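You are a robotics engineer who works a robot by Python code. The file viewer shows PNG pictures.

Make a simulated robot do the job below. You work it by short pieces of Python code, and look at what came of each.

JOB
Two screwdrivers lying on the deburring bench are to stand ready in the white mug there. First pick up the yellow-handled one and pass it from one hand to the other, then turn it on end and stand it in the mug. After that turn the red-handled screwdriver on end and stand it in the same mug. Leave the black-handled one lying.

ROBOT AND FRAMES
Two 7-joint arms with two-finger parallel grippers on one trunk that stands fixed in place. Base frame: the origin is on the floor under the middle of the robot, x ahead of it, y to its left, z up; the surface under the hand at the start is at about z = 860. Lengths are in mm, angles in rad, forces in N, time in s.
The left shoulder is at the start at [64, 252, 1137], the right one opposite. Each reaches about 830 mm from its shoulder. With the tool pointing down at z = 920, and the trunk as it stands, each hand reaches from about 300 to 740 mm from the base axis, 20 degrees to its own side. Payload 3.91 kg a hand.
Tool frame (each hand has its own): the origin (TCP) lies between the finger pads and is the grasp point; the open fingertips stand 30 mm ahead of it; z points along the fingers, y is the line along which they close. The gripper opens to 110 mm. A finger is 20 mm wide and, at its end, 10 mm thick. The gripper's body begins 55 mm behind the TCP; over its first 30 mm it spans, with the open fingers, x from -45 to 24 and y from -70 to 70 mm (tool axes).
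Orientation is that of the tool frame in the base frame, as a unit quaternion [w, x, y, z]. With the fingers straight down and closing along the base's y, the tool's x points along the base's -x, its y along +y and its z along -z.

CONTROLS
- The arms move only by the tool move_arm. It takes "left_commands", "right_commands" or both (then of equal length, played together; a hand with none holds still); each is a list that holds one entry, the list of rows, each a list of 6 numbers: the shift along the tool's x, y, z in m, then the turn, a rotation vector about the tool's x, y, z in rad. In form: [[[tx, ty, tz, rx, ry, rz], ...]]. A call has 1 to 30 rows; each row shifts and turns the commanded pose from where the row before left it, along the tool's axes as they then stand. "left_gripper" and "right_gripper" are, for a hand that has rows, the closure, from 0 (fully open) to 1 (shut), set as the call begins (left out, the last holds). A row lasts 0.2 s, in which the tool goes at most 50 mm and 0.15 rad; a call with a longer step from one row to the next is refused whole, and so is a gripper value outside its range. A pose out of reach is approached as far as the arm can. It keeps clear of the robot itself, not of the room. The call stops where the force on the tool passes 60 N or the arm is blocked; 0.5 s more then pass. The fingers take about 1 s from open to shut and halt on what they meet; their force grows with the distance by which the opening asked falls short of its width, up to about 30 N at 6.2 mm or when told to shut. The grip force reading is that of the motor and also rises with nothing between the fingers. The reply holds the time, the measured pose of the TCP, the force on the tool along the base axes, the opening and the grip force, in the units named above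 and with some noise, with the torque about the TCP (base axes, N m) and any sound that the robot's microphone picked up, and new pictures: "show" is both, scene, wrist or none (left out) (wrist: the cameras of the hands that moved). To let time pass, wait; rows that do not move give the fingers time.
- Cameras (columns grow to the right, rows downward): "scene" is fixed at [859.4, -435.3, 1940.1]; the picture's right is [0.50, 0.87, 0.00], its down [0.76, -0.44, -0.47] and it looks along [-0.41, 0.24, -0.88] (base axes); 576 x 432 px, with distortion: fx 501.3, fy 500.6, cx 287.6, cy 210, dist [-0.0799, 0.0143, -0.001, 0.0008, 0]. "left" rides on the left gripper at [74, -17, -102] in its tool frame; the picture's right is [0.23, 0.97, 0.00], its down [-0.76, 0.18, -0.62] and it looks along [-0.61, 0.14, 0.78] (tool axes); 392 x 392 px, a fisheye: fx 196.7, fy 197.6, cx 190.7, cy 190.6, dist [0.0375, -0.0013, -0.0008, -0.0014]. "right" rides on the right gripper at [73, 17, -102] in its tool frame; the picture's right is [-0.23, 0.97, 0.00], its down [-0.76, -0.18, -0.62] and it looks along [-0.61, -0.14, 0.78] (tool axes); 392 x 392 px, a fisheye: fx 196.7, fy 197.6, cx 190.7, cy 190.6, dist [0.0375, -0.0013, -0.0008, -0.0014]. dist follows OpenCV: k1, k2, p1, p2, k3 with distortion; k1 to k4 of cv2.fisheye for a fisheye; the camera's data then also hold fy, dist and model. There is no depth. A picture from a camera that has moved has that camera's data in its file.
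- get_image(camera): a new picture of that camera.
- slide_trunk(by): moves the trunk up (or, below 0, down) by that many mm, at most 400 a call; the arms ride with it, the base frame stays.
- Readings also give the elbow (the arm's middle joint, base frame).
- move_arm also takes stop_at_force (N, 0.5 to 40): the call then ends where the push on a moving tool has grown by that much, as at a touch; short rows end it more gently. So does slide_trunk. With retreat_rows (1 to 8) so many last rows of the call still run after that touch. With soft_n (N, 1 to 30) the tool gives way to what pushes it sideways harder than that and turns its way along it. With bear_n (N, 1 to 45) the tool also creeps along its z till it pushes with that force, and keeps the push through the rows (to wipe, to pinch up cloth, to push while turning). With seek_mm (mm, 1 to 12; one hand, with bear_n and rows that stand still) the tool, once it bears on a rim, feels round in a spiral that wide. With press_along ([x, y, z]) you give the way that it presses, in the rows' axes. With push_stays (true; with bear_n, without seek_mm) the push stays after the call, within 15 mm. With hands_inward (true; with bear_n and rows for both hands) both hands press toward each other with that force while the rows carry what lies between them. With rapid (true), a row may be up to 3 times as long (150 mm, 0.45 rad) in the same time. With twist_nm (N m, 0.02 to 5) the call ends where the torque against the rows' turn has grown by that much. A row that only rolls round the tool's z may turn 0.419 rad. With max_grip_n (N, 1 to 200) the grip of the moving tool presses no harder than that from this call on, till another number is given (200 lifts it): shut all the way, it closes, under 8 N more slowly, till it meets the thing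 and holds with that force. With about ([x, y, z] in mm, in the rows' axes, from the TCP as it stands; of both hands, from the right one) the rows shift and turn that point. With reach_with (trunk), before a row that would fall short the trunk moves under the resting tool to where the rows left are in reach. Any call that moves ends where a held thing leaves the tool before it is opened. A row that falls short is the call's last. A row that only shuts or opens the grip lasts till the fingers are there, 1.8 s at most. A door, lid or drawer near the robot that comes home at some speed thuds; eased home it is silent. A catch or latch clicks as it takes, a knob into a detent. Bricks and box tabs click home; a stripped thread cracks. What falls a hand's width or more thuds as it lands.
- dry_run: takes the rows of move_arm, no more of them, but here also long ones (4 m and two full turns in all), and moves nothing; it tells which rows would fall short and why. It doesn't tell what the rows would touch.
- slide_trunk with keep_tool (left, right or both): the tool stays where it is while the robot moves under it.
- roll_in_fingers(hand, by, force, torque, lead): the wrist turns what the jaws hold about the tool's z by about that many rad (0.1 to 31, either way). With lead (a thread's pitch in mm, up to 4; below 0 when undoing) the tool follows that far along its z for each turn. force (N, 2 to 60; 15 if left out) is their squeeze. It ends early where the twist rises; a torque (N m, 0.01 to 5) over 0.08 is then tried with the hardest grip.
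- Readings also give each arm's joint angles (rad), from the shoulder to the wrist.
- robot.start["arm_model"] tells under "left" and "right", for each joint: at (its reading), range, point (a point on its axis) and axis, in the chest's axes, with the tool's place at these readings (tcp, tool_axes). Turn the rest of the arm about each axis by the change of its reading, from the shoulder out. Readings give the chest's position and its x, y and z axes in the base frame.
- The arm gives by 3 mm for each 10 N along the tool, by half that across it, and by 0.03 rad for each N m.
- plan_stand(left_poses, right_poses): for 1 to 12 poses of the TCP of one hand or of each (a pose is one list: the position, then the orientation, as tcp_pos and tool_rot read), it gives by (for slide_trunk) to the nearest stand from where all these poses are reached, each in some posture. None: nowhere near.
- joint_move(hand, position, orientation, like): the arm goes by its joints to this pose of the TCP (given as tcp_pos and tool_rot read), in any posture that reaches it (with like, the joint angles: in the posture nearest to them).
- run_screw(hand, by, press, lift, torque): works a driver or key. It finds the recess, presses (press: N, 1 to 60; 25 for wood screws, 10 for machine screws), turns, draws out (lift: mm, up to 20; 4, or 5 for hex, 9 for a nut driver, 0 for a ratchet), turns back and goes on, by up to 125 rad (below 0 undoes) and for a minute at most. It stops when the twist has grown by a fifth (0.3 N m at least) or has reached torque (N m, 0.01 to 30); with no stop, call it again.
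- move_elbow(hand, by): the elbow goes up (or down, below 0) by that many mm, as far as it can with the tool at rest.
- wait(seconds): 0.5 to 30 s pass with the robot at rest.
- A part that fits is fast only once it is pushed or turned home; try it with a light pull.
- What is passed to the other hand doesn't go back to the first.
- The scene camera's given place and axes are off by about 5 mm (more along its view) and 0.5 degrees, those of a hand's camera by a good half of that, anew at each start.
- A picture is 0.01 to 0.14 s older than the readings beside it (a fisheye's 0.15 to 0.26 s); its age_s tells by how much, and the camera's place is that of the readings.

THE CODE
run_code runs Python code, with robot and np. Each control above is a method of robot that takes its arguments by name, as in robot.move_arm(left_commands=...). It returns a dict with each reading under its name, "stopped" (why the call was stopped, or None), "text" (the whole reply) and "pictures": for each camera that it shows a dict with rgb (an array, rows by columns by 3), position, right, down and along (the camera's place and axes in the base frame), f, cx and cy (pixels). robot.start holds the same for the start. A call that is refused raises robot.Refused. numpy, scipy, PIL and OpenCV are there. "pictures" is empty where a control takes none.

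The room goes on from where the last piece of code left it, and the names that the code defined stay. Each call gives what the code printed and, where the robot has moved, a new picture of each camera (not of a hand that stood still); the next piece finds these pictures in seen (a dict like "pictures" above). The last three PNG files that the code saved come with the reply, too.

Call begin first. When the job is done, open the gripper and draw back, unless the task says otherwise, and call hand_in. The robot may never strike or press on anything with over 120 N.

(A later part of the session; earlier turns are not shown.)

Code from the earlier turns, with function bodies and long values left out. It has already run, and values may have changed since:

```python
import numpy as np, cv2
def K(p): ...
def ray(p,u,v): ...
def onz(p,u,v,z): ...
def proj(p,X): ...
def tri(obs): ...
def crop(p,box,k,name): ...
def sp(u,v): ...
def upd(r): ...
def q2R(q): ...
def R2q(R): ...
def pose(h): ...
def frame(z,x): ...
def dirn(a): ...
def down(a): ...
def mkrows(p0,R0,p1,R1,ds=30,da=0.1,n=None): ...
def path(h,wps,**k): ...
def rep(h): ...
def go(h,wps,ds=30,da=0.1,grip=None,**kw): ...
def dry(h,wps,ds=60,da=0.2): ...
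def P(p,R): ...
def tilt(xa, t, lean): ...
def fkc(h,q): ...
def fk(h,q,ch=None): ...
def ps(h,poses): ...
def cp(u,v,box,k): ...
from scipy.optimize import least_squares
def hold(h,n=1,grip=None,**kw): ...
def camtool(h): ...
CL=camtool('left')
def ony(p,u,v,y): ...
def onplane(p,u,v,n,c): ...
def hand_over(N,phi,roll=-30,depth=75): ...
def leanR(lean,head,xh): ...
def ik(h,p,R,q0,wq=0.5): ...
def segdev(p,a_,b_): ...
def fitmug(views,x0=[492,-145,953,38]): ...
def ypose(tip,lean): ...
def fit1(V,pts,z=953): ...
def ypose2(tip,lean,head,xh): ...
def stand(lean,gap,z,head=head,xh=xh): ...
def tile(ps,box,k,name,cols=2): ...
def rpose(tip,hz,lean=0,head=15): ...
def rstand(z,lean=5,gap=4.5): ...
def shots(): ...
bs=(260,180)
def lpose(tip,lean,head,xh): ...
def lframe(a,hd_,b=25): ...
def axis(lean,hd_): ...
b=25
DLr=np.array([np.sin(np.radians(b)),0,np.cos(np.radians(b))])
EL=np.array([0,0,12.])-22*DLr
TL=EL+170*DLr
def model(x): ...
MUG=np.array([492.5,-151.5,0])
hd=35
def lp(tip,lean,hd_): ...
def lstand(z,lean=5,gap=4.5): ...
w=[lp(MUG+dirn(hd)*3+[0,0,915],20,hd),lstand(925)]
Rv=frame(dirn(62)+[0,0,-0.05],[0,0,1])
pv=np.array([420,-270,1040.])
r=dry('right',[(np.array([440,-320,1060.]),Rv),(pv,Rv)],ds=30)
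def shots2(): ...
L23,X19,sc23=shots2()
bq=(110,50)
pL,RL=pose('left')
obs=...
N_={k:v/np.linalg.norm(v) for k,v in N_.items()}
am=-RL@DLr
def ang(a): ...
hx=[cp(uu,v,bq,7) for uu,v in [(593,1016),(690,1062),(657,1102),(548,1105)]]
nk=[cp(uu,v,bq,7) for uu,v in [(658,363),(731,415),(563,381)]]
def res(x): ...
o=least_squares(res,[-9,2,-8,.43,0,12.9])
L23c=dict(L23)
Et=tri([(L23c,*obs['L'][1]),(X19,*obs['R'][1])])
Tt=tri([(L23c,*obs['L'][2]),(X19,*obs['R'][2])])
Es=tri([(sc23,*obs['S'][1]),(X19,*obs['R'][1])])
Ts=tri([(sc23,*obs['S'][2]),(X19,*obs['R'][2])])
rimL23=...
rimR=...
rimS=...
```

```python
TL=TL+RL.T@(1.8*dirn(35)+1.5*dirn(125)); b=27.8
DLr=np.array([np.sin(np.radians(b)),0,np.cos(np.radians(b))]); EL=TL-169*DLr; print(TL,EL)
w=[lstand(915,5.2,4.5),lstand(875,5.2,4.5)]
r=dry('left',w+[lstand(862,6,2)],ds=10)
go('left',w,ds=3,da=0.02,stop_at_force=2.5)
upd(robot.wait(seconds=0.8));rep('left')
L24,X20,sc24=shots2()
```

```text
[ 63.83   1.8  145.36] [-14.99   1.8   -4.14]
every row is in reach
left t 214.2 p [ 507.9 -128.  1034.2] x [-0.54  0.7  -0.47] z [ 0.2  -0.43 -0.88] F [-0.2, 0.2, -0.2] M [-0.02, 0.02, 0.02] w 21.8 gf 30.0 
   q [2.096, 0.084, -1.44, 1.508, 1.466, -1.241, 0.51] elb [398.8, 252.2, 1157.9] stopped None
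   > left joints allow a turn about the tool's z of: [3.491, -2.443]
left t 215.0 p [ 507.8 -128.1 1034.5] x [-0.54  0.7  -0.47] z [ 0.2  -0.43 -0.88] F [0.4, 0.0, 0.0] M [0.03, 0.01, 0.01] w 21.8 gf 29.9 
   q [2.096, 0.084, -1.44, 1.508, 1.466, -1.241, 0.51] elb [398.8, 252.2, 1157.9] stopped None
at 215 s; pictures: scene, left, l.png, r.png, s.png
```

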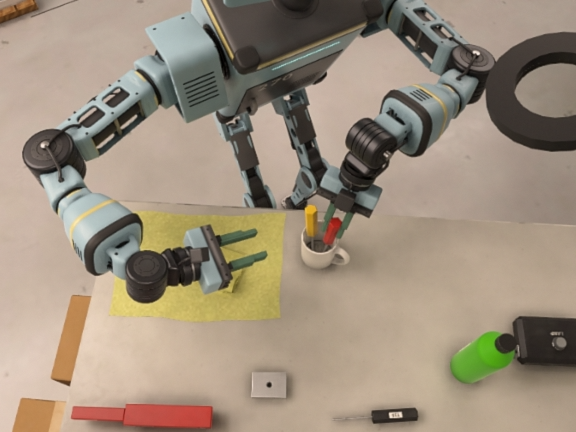

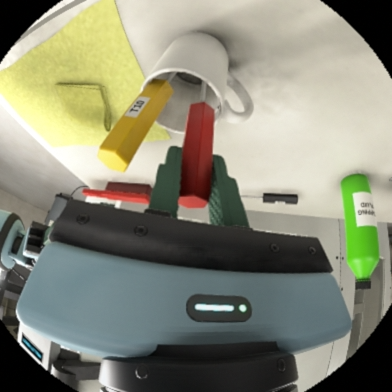

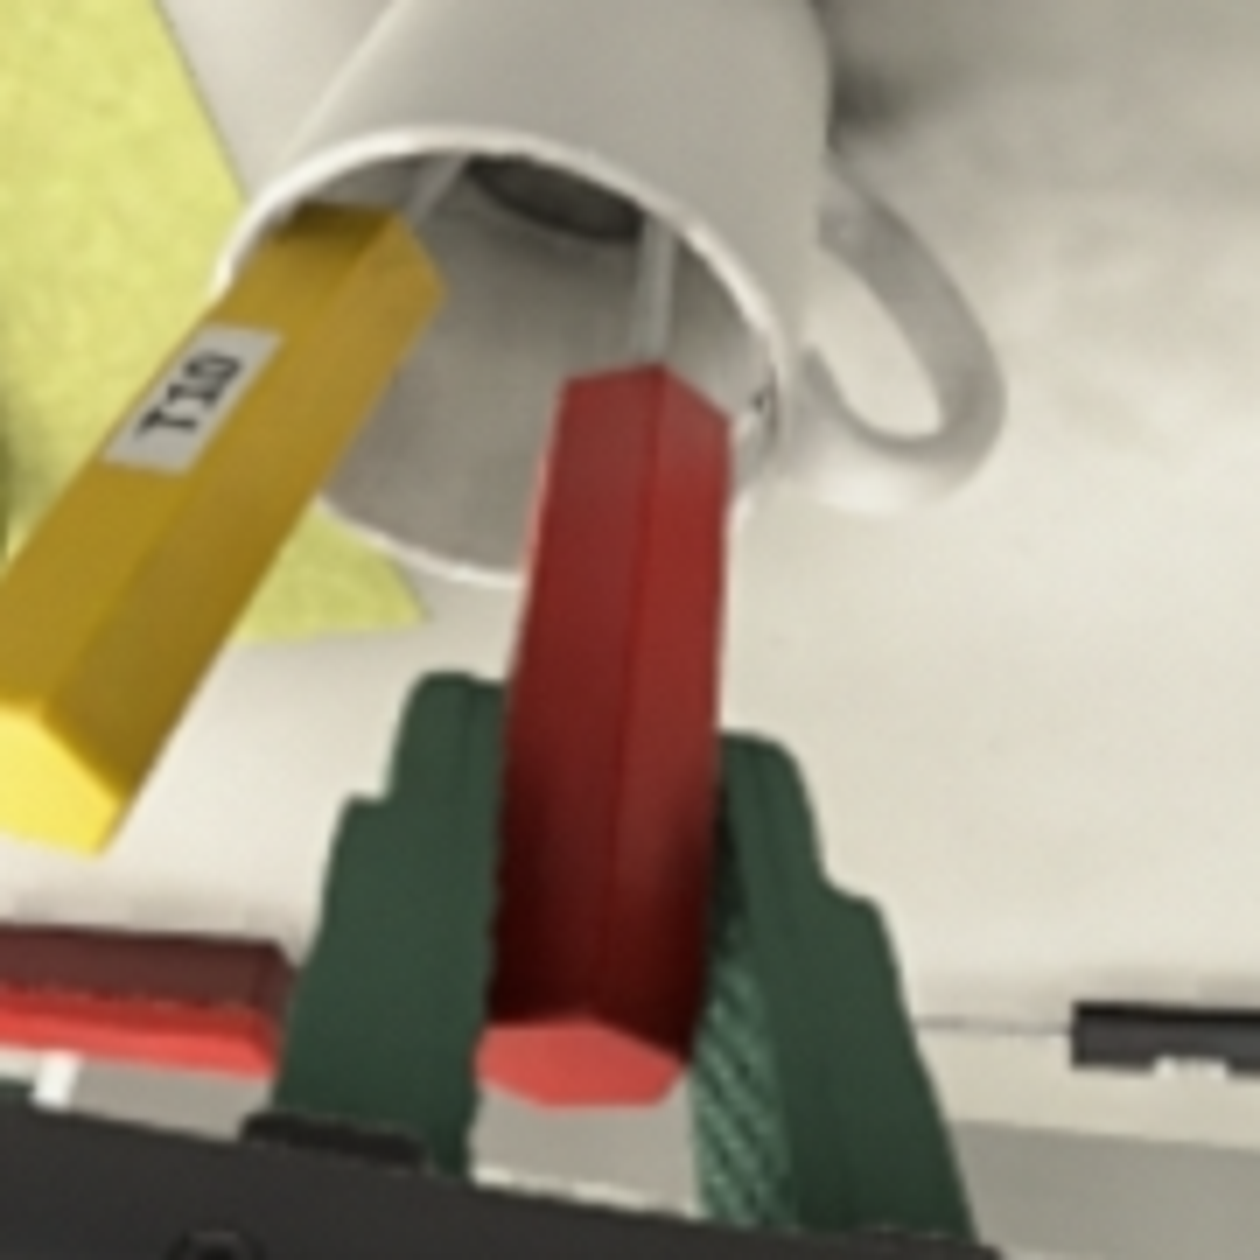

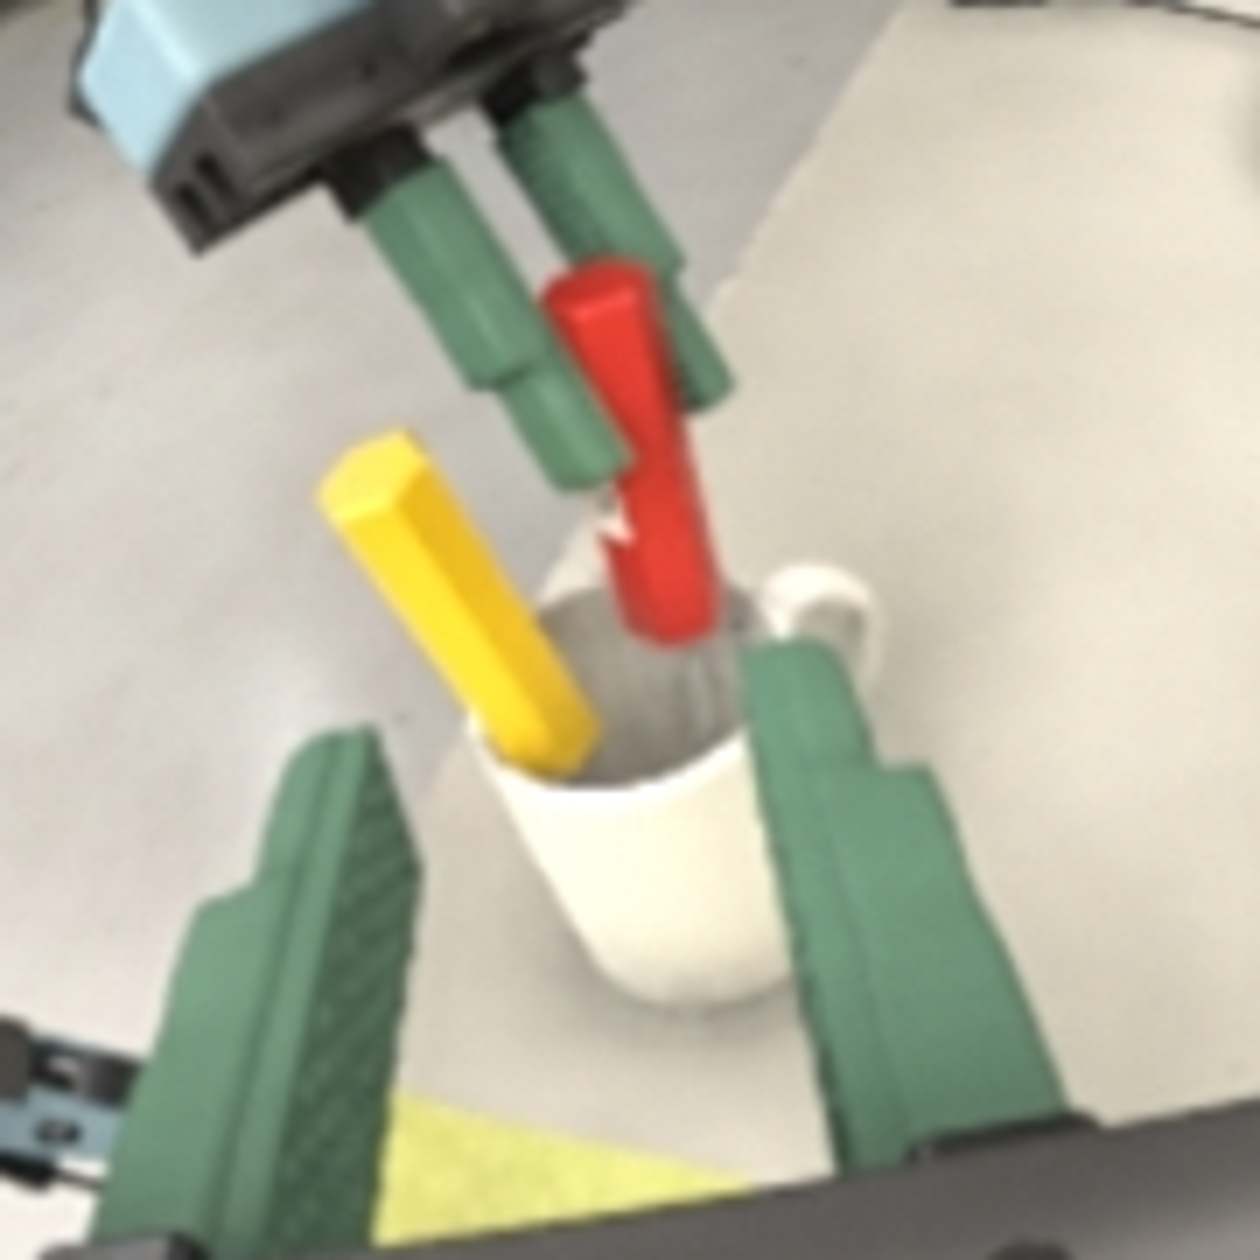

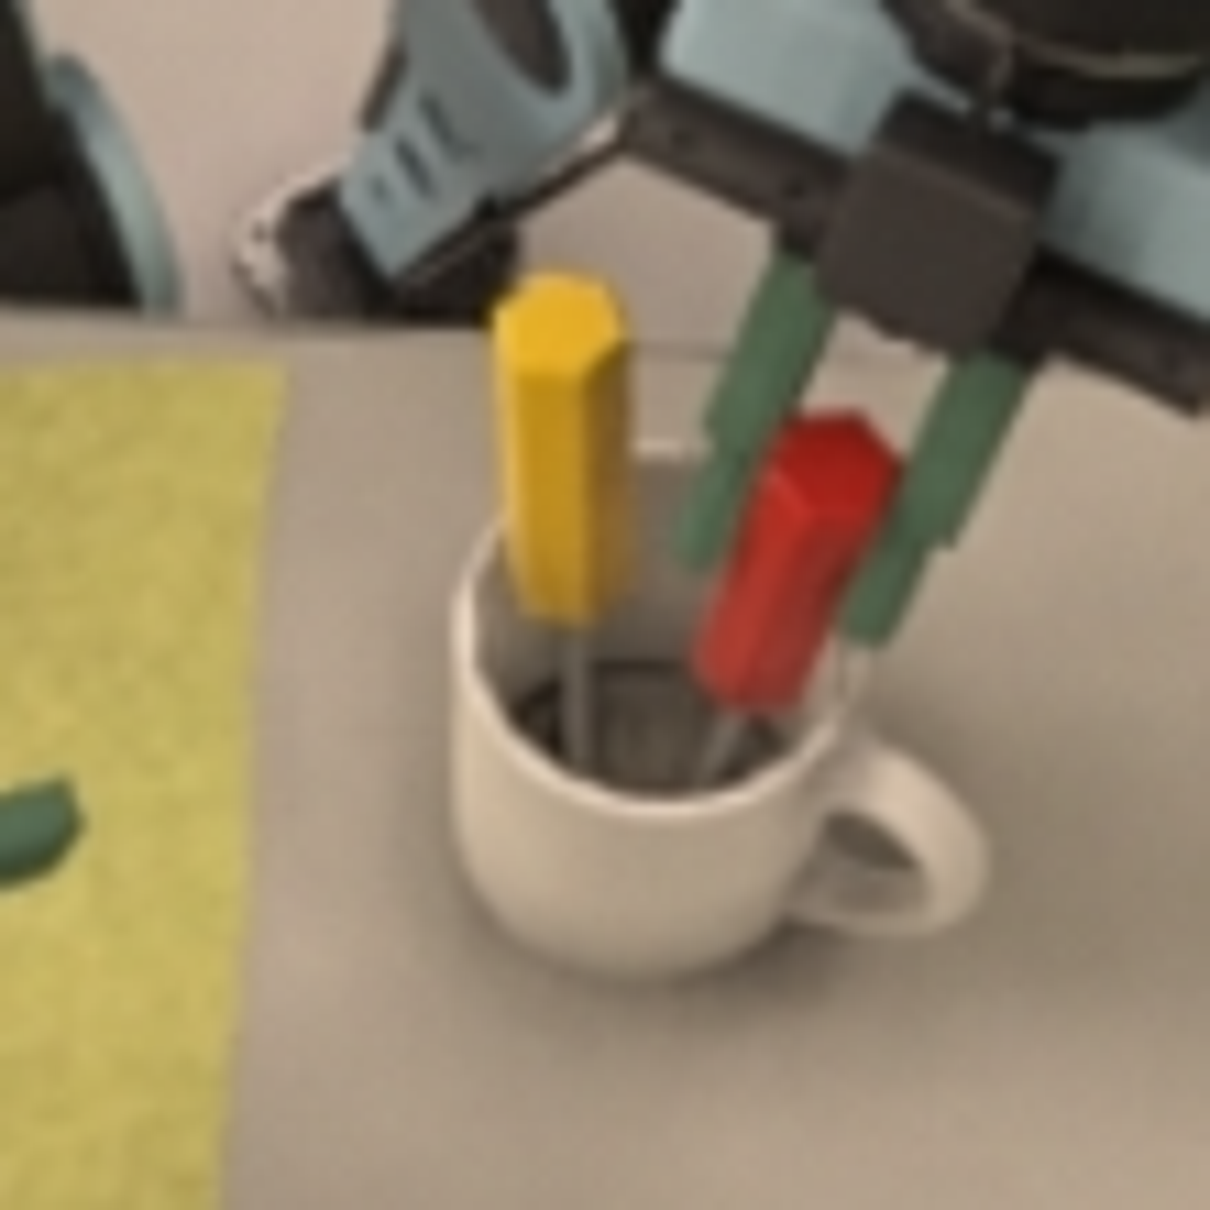

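```python
go('left',[lstand(857,5.2,4.5)],ds=0.9,stop_at_force=2)
upd(robot.wait(seconds=0.8));rep('left');pL,RL=pose('left');print('tip',pL+RL@TL,ang(-RL@DLr))
L25,X21,sc25=shots2()
```

```text
left t 218.0 p [ 506.7 -127.9 1024.4] x [-0.54  0.7  -0.47] z [ 0.2  -0.43 -0.88] F [0.0, 1.0, 0.4] M [-0.03, 0.0, 0.01] w 21.8 gf 30.2 
   q [2.079, 0.087, -1.447, 1.52, 1.449, -1.23, 0.517] elb [397.6, 250.9, 1152.0] stopped stopped in row 13 (left hand): the force on the tool changed by as much as was asked; the commanded pose now lies on the row's line, as far along as the tool got
   > left joints allow a turn about the tool's z of: [3.491, -2.443]
   > stopped in row 13 (left hand): the force on the tool changed by as much as was asked; the commanded pose now lies on the row's line, as far along as the tool got
left t 218.8 p [ 506.7 -127.9 1024.4] x [-0.54  0.7  -0.47] z [ 0.2  -0.43 -0.88] F [-0.4, -0.7, -0.3] M [-0.02, -0.03, 0.01] w 21.8 gf 30.1 
   q [2.08, 0.087, -1.447, 1.52, 1.449, -1.23, 0.517] elb [397.6, 250.9, 1152.0] stopped None
tip [ 503.17 -144.23  866.52] (np.float64(5.084692528489018), np.float64(0.008354086370944177))
at 219 s; pictures: scene, left, l.png, r.png, s.png
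```

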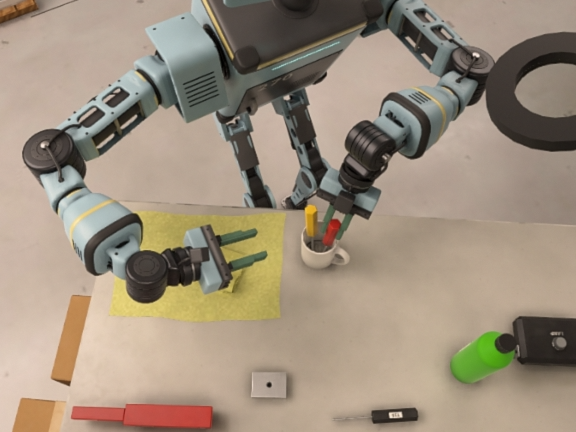

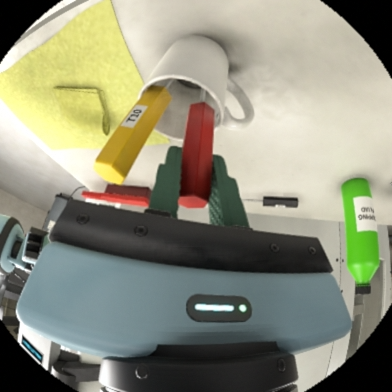

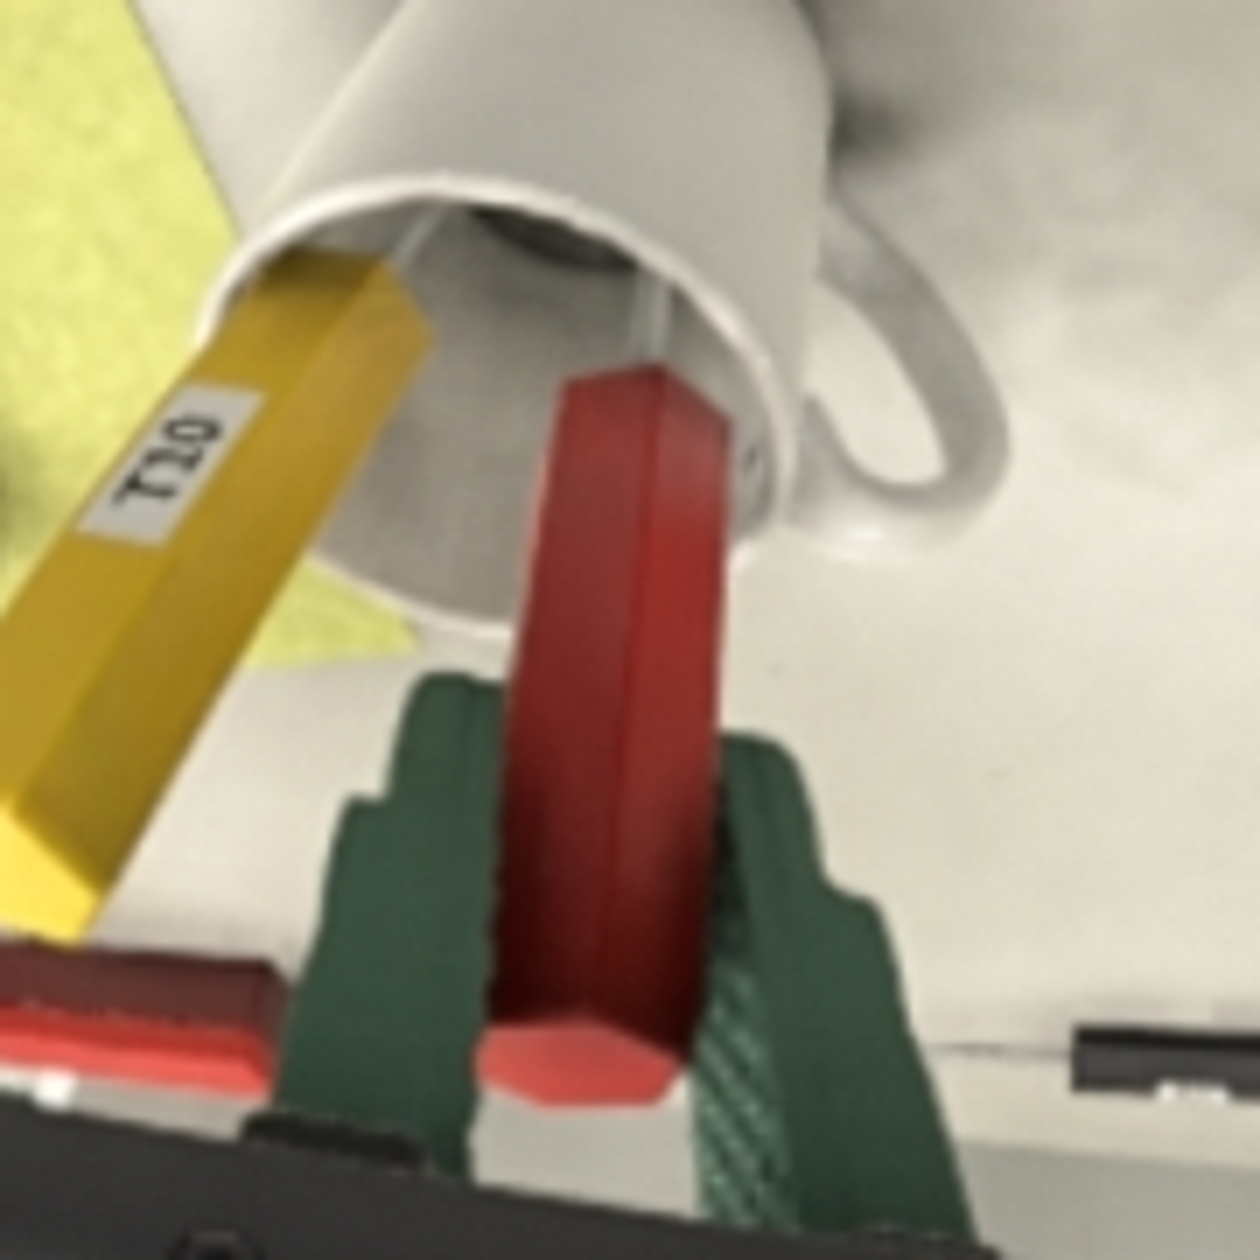

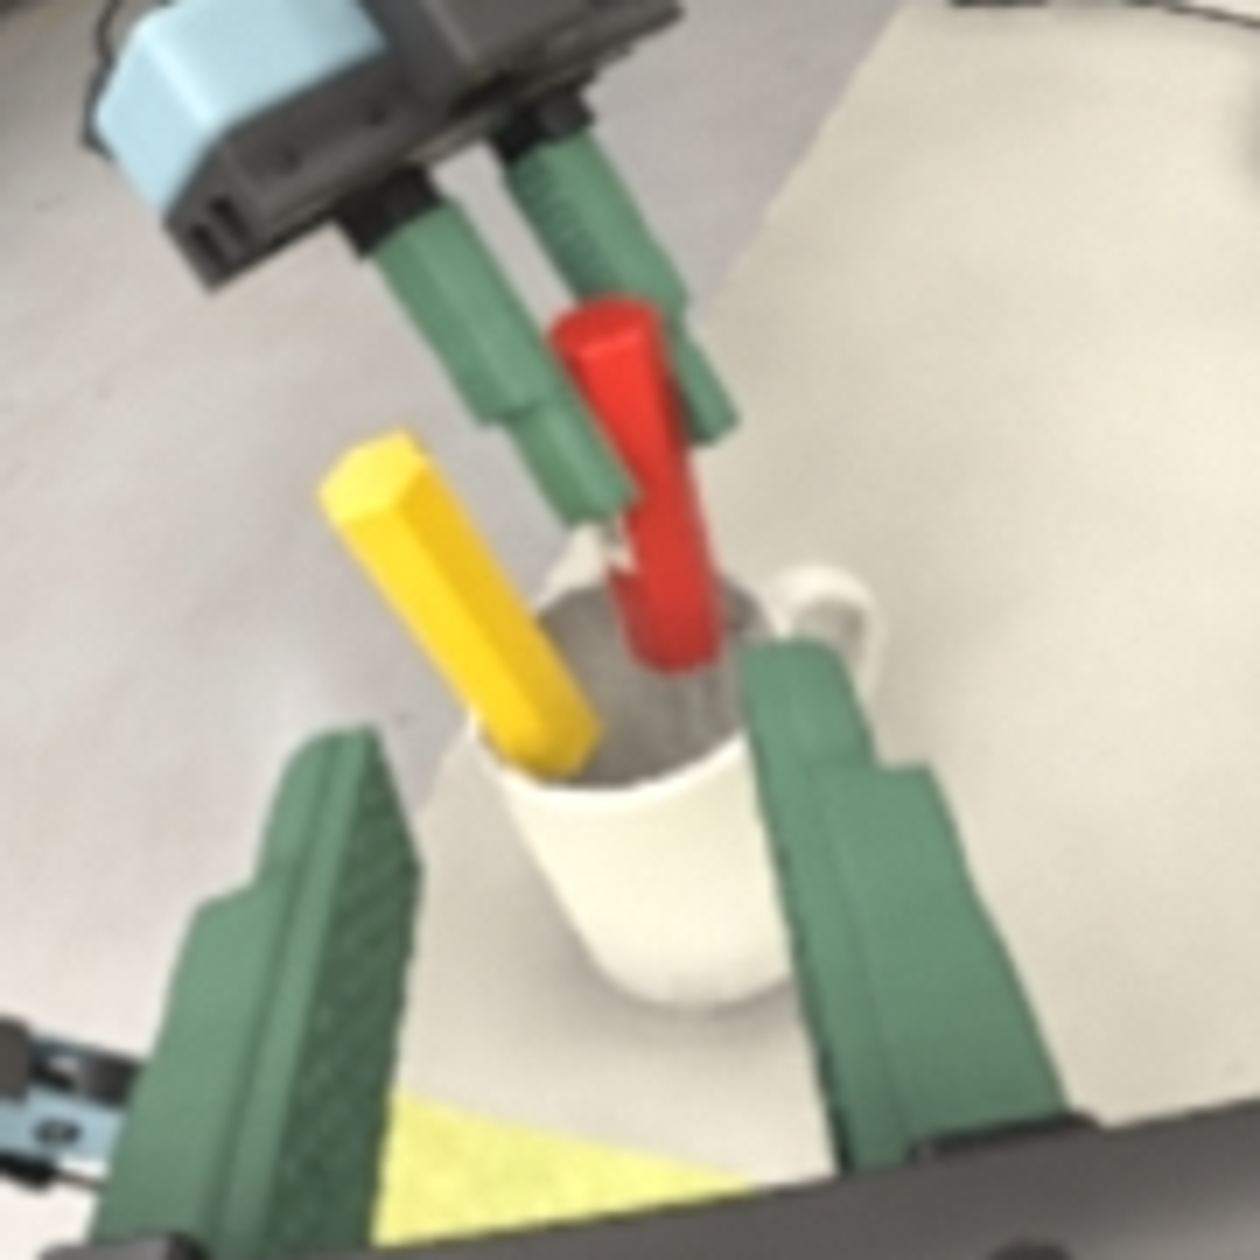

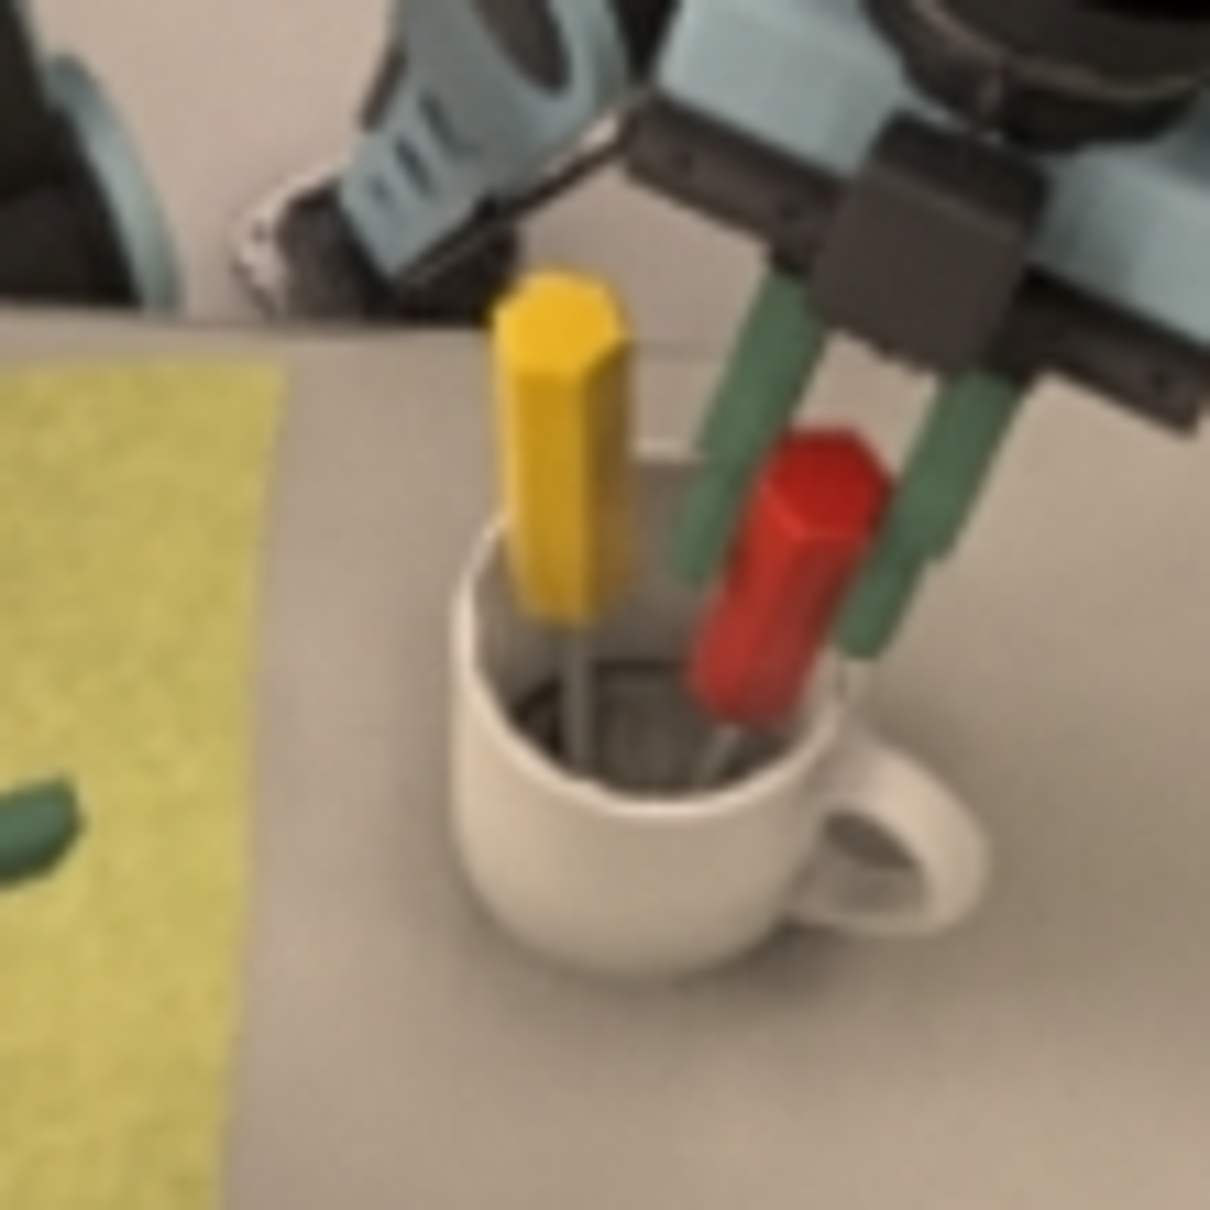

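```python
rimL25=[cp(uu,v,bq,7) for uu,v in [(207,325),(240,260),(310,210),(400,187),(500,187),(600,222),(690,285),(760,370),(787,460),(775,525),(745,560),(500,632),(420,612),(350,575)]]
def rel(v): return np.array([v[:2]@dirn(hd)[:2],v[:2]@dirn(hd+90)[:2]])
zr,zn=953.5,947
cL=fit1(L25,rimL25,zr);print(cL)
vs=[onz(L25,*cp(uu,v,bq,7),zn+dz) for uu,v,dz in [(660,363,0),(731,415,-1),(563,381,1)]]
cn=(vs[1]+vs[2])/2; e1=vs[0]-cn; print('hex',np.linalg.norm(vs[1]-vs[2]),np.linalg.norm(e1))
cn=cn-dirn(hd+90)*6.4; print('L red neck',rel(cn[:2]-cL[:2]))
cS=fit1(sc25,rimS,zr);print('S red neck',rel(onz(sc25,*cp(747,675,bs,11),zn)[:2]-cS[:2]),'yel neck',rel(onz(sc25,*cp(574,580,bs,11),zn)[:2]-cS[:2]))
print('S red top',rel(onz(sc25,*cp(826,483,bs,11),1036)[:2]-cS[:2]),'yel top',rel(onz(sc25,*cp(561,324,bs,11),1036)[:2]-cS[:2]))
cR=fit1(X21,rimR,zr);print('R red neck',rel(onz(X21,*cp(674,645,bq,7),zn)[:2]-cR[:2]),'yel neck',rel(onz(X21,*cp(548,740,bq,7),zn)[:2]-cR[:2]))
print('R red top',rel(onz(X21,*cp(604,326,bq,7),1036)[:2]-cR[:2]),'yel top',rel(onz(X21,*cp(374,478,bq,7),1036)[:2]-cR[:2]))
print('model neck',rel((pL+RL@(TL-80*DLr))-MUG),'top',rel(pL+RL@EL-MUG))
```

```text
[ 496.03 -149.86   38.05]
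hex 21.63953822229781 6.008500761051802
L red neck [18.26  2.56]
S red neck [19.04  0.47] yel neck [-20.43   5.05]
S red top [27.32  2.04] yel top [-30.17  11.75]
R red neck [17.83  1.76] yel neck [-22.33   7.72]
R red top [27.3  -0.22] yel top [-31.39   8.79]
model neck [20.01 -0.15] top [27.91 -0.14]
at 219 s; pictures: none, as the robot has not moved
```

```python
pL,RL=pose('left')
def rrow(v): return [float(x) for x in RL.T@np.array(v,float)/1000]+[0,0,0]
sh=dirn(hd)*3.1-dirn(hd+90)*1.3
upd(robot.move_arm(left_commands=[[rrow([0,0,2]),rrow(sh/2),rrow(sh/2),[0]*6,[0]*6]]));rep('left')
upd(robot.move_arm(left_commands=[[rrow([0,0,-0.6])]*10],stop_at_force=1.8));rep('left')
upd(robot.wait(seconds=1.0));rep('left');pL,RL=pose('left');print('tip',pL+RL@TL,ang(-RL@DLr),rel((pL+RL@(TL-80*DLr))-MUG))
L26,X22,sc26=shots2()
```

```text
left t 219.9 p [ 510.4 -126.5 1027.4] x [-0.54  0.7  -0.47] z [ 0.2  -0.43 -0.88] F [0.6, -0.7, -0.2] M [-0.03, -0.01, -0.02] w 21.8 gf 30.5 
   q [2.08, 0.084, -1.443, 1.504, 1.454, -1.234, 0.503] elb [399.1, 249.7, 1153.9] stopped None
   > left joints allow a turn about the tool's z of: [3.491, -2.793]
left t 221.4 p [ 509.8 -126.  1025.1] x [-0.54  0.7  -0.47] z [ 0.2  -0.43 -0.88] F [-0.4, -0.9, 0.0] M [-0.02, 0.05, -0.01] w 21.8 gf 30.7 
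   q [2.077, 0.087, -1.445, 1.51, 1.45, -1.232, 0.506] elb [396.5, 249.7, 1148.6] stopped stopped in row 5 (left hand): the force on the tool changed by as much as was asked; the commanded pose now lies on the row's line, as far along as the tool got
   > left joints allow a turn about the tool's z of: [3.491, -2.793]
   > stopped in row 5 (left hand): the force on the tool changed by as much as was asked; the commanded pose now lies on the row's line, as far along as the tool got
left t 222.4 p [ 509.7 -126.1 1025.2] x [-0.54  0.7  -0.47] z [ 0.2  -0.43 -0.88] F [1.0, 0.1, 0.1] M [0.01, 0.0, -0.02] w 21.8 gf 30.0 
   q [2.077, 0.087, -1.445, 1.51, 1.45, -1.232, 0.506] elb [398.1, 250.6, 1149.0] stopped None
tip [ 506.45 -142.57  867.32] (np.float64(5.032457624946275), np.float64(0.10747543354362474)) [23.58 -0.53]
at 222 s; pictures: scene, left, l.png, r.png, s.png
```

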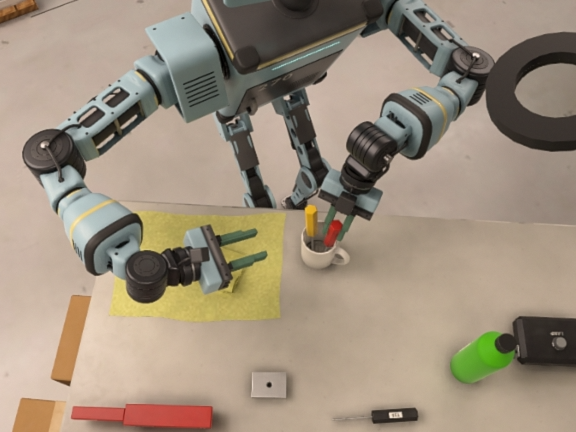

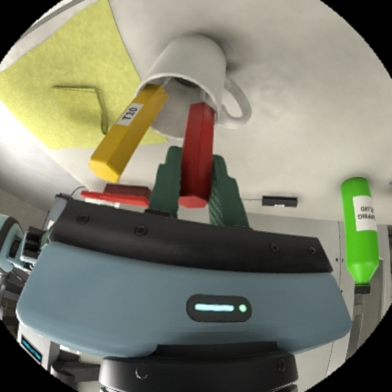

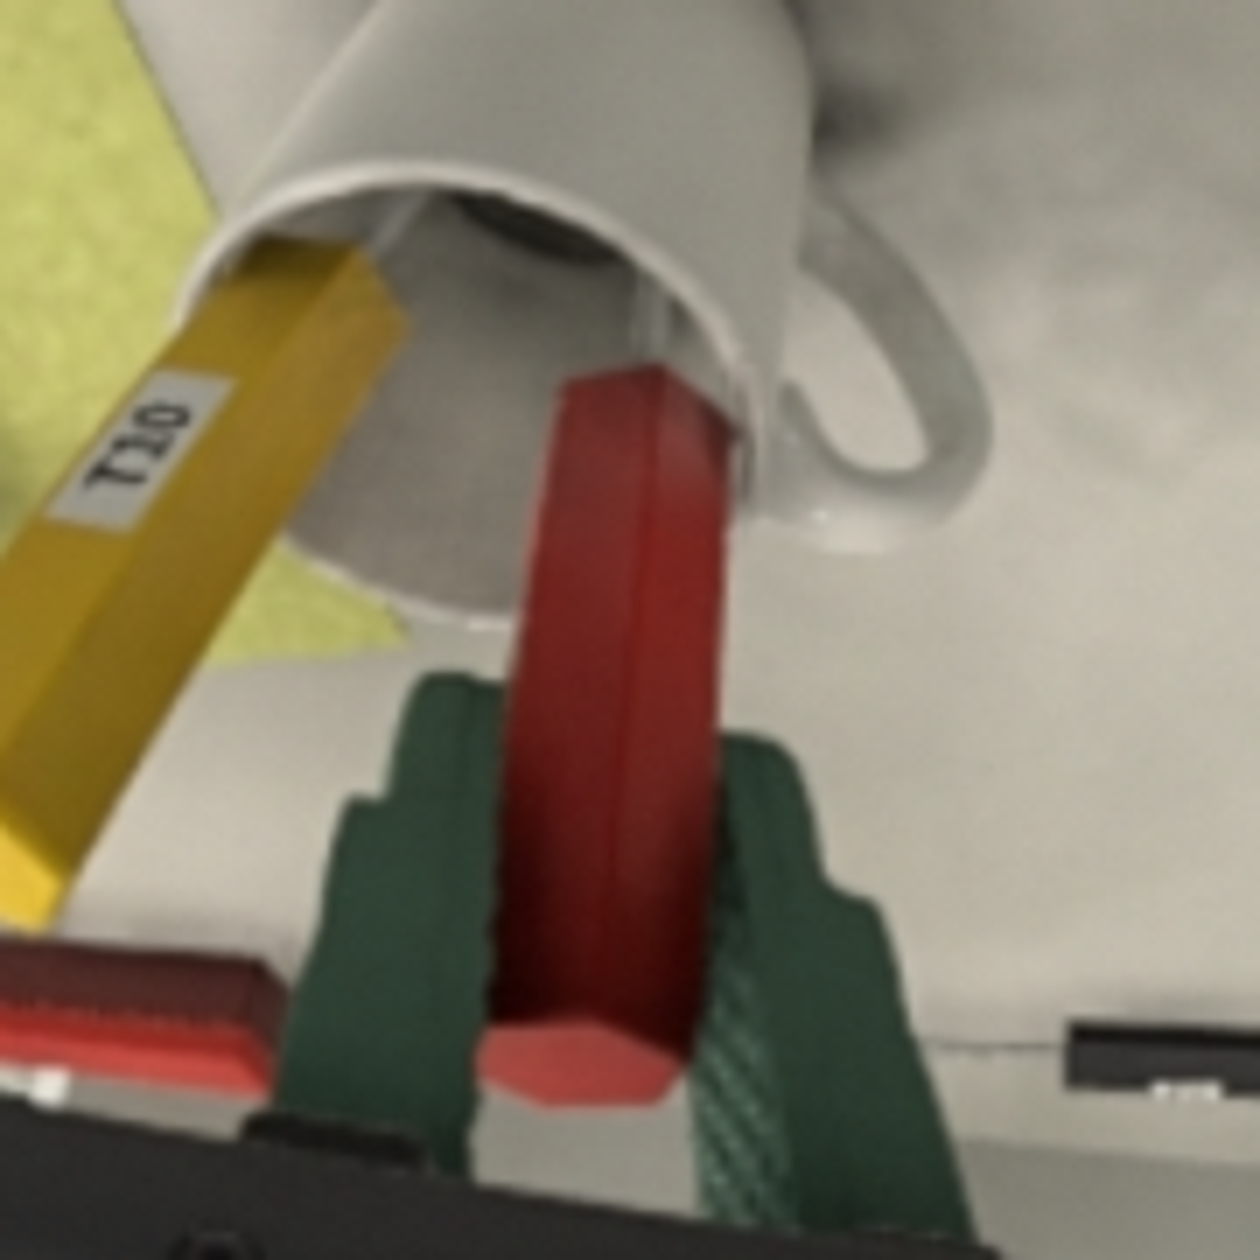

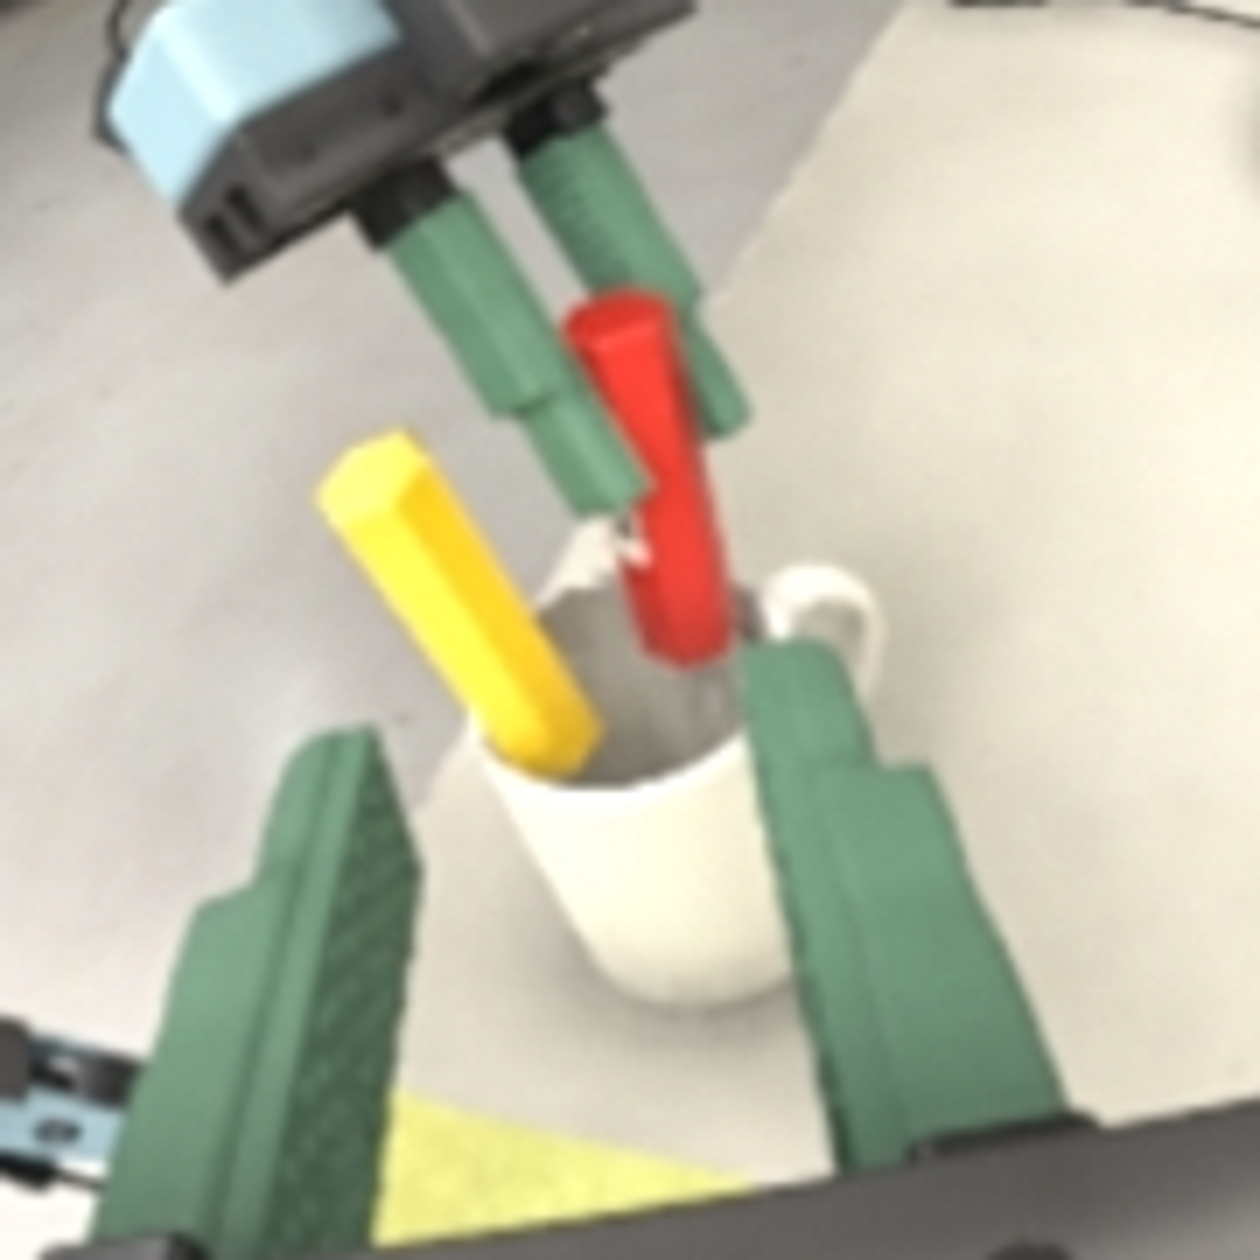

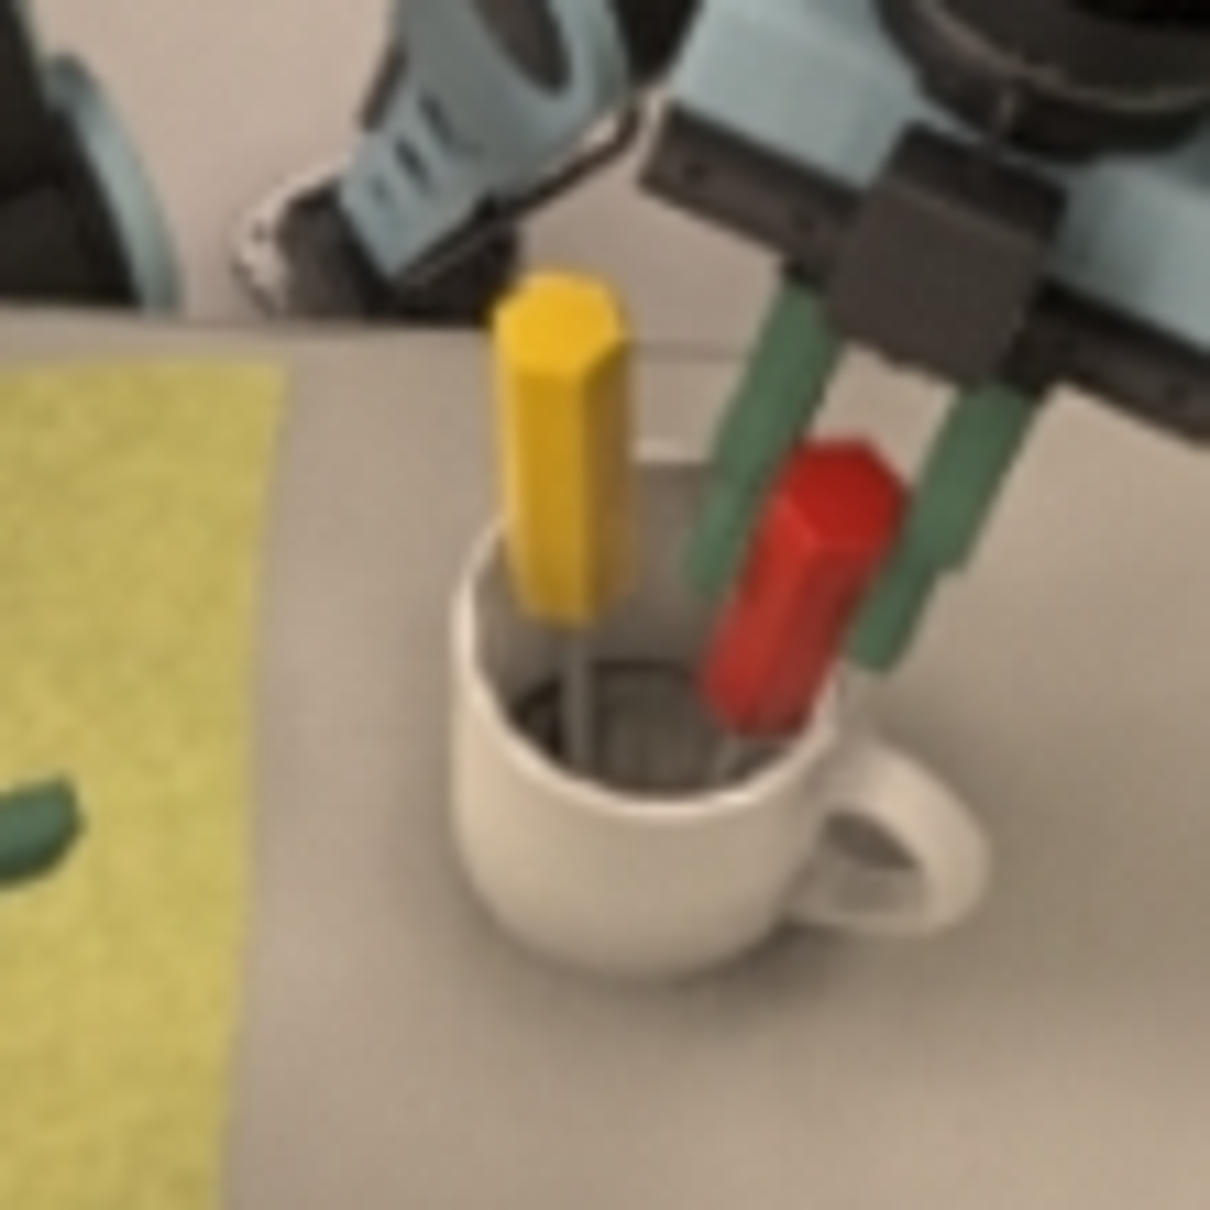

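```python
hold('left',4,grip=1-26/110)
A1=robot.get_image(camera='left')['pictures']['left']
hold('left',3,grip=1-32/110)
A2=robot.get_image(camera='left')['pictures']['left']
hold('left',3,grip=1-42/110)
A3=robot.get_image(camera='left')['pictures']['left']
upd(robot.wait(seconds=10))
A4=robot.get_image(camera='left')['pictures']['left']
tile([A1,A2,A3,A4],(90,60,270,220),4,'l.png')
```

```text
left t 223.6 p [ 509.7 -126.1 1025.2] x [-0.54  0.7  -0.47] z [ 0.2  -0.43 -0.88] F [-0.6, -0.8, -0.4] M [0.04, -0.02, -0.02] w 25.7 gf 0.1 
   q [2.077, 0.087, -1.445, 1.51, 1.45, -1.232, 0.506] elb [398.1, 250.6, 1149.0] stopped None
   > left joints allow a turn about the tool's z of: [3.491, -2.793]
left t 224.6 p [ 509.7 -126.1 1025.2] x [-0.54  0.7  -0.47] z [ 0.2  -0.43 -0.88] F [0.3, 0.5, -0.4] M [0.02, 0.02, -0.01] w 31.6 gf 0.2 
   q [2.077, 0.087, -1.445, 1.51, 1.45, -1.232, 0.506] elb [398.1, 250.6, 1149.0] stopped None
   > left joints allow a turn about the tool's z of: [3.491, -2.793]
left t 225.6 p [ 509.7 -126.1 1025.2] x [-0.54  0.7  -0.47] z [ 0.2  -0.43 -0.88] F [-0.6, 0.5, 0.6] M [0.01, -0.02, 0.02] w 41.6 gf 0.1 
   q [2.077, 0.087, -1.445, 1.51, 1.45, -1.232, 0.506] elb [398.1, 250.6, 1149.0] stopped None
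   > left joints allow a turn about the tool's z of: [3.491, -2.793]
at 236 s; pictures: scene, left, l.png
```

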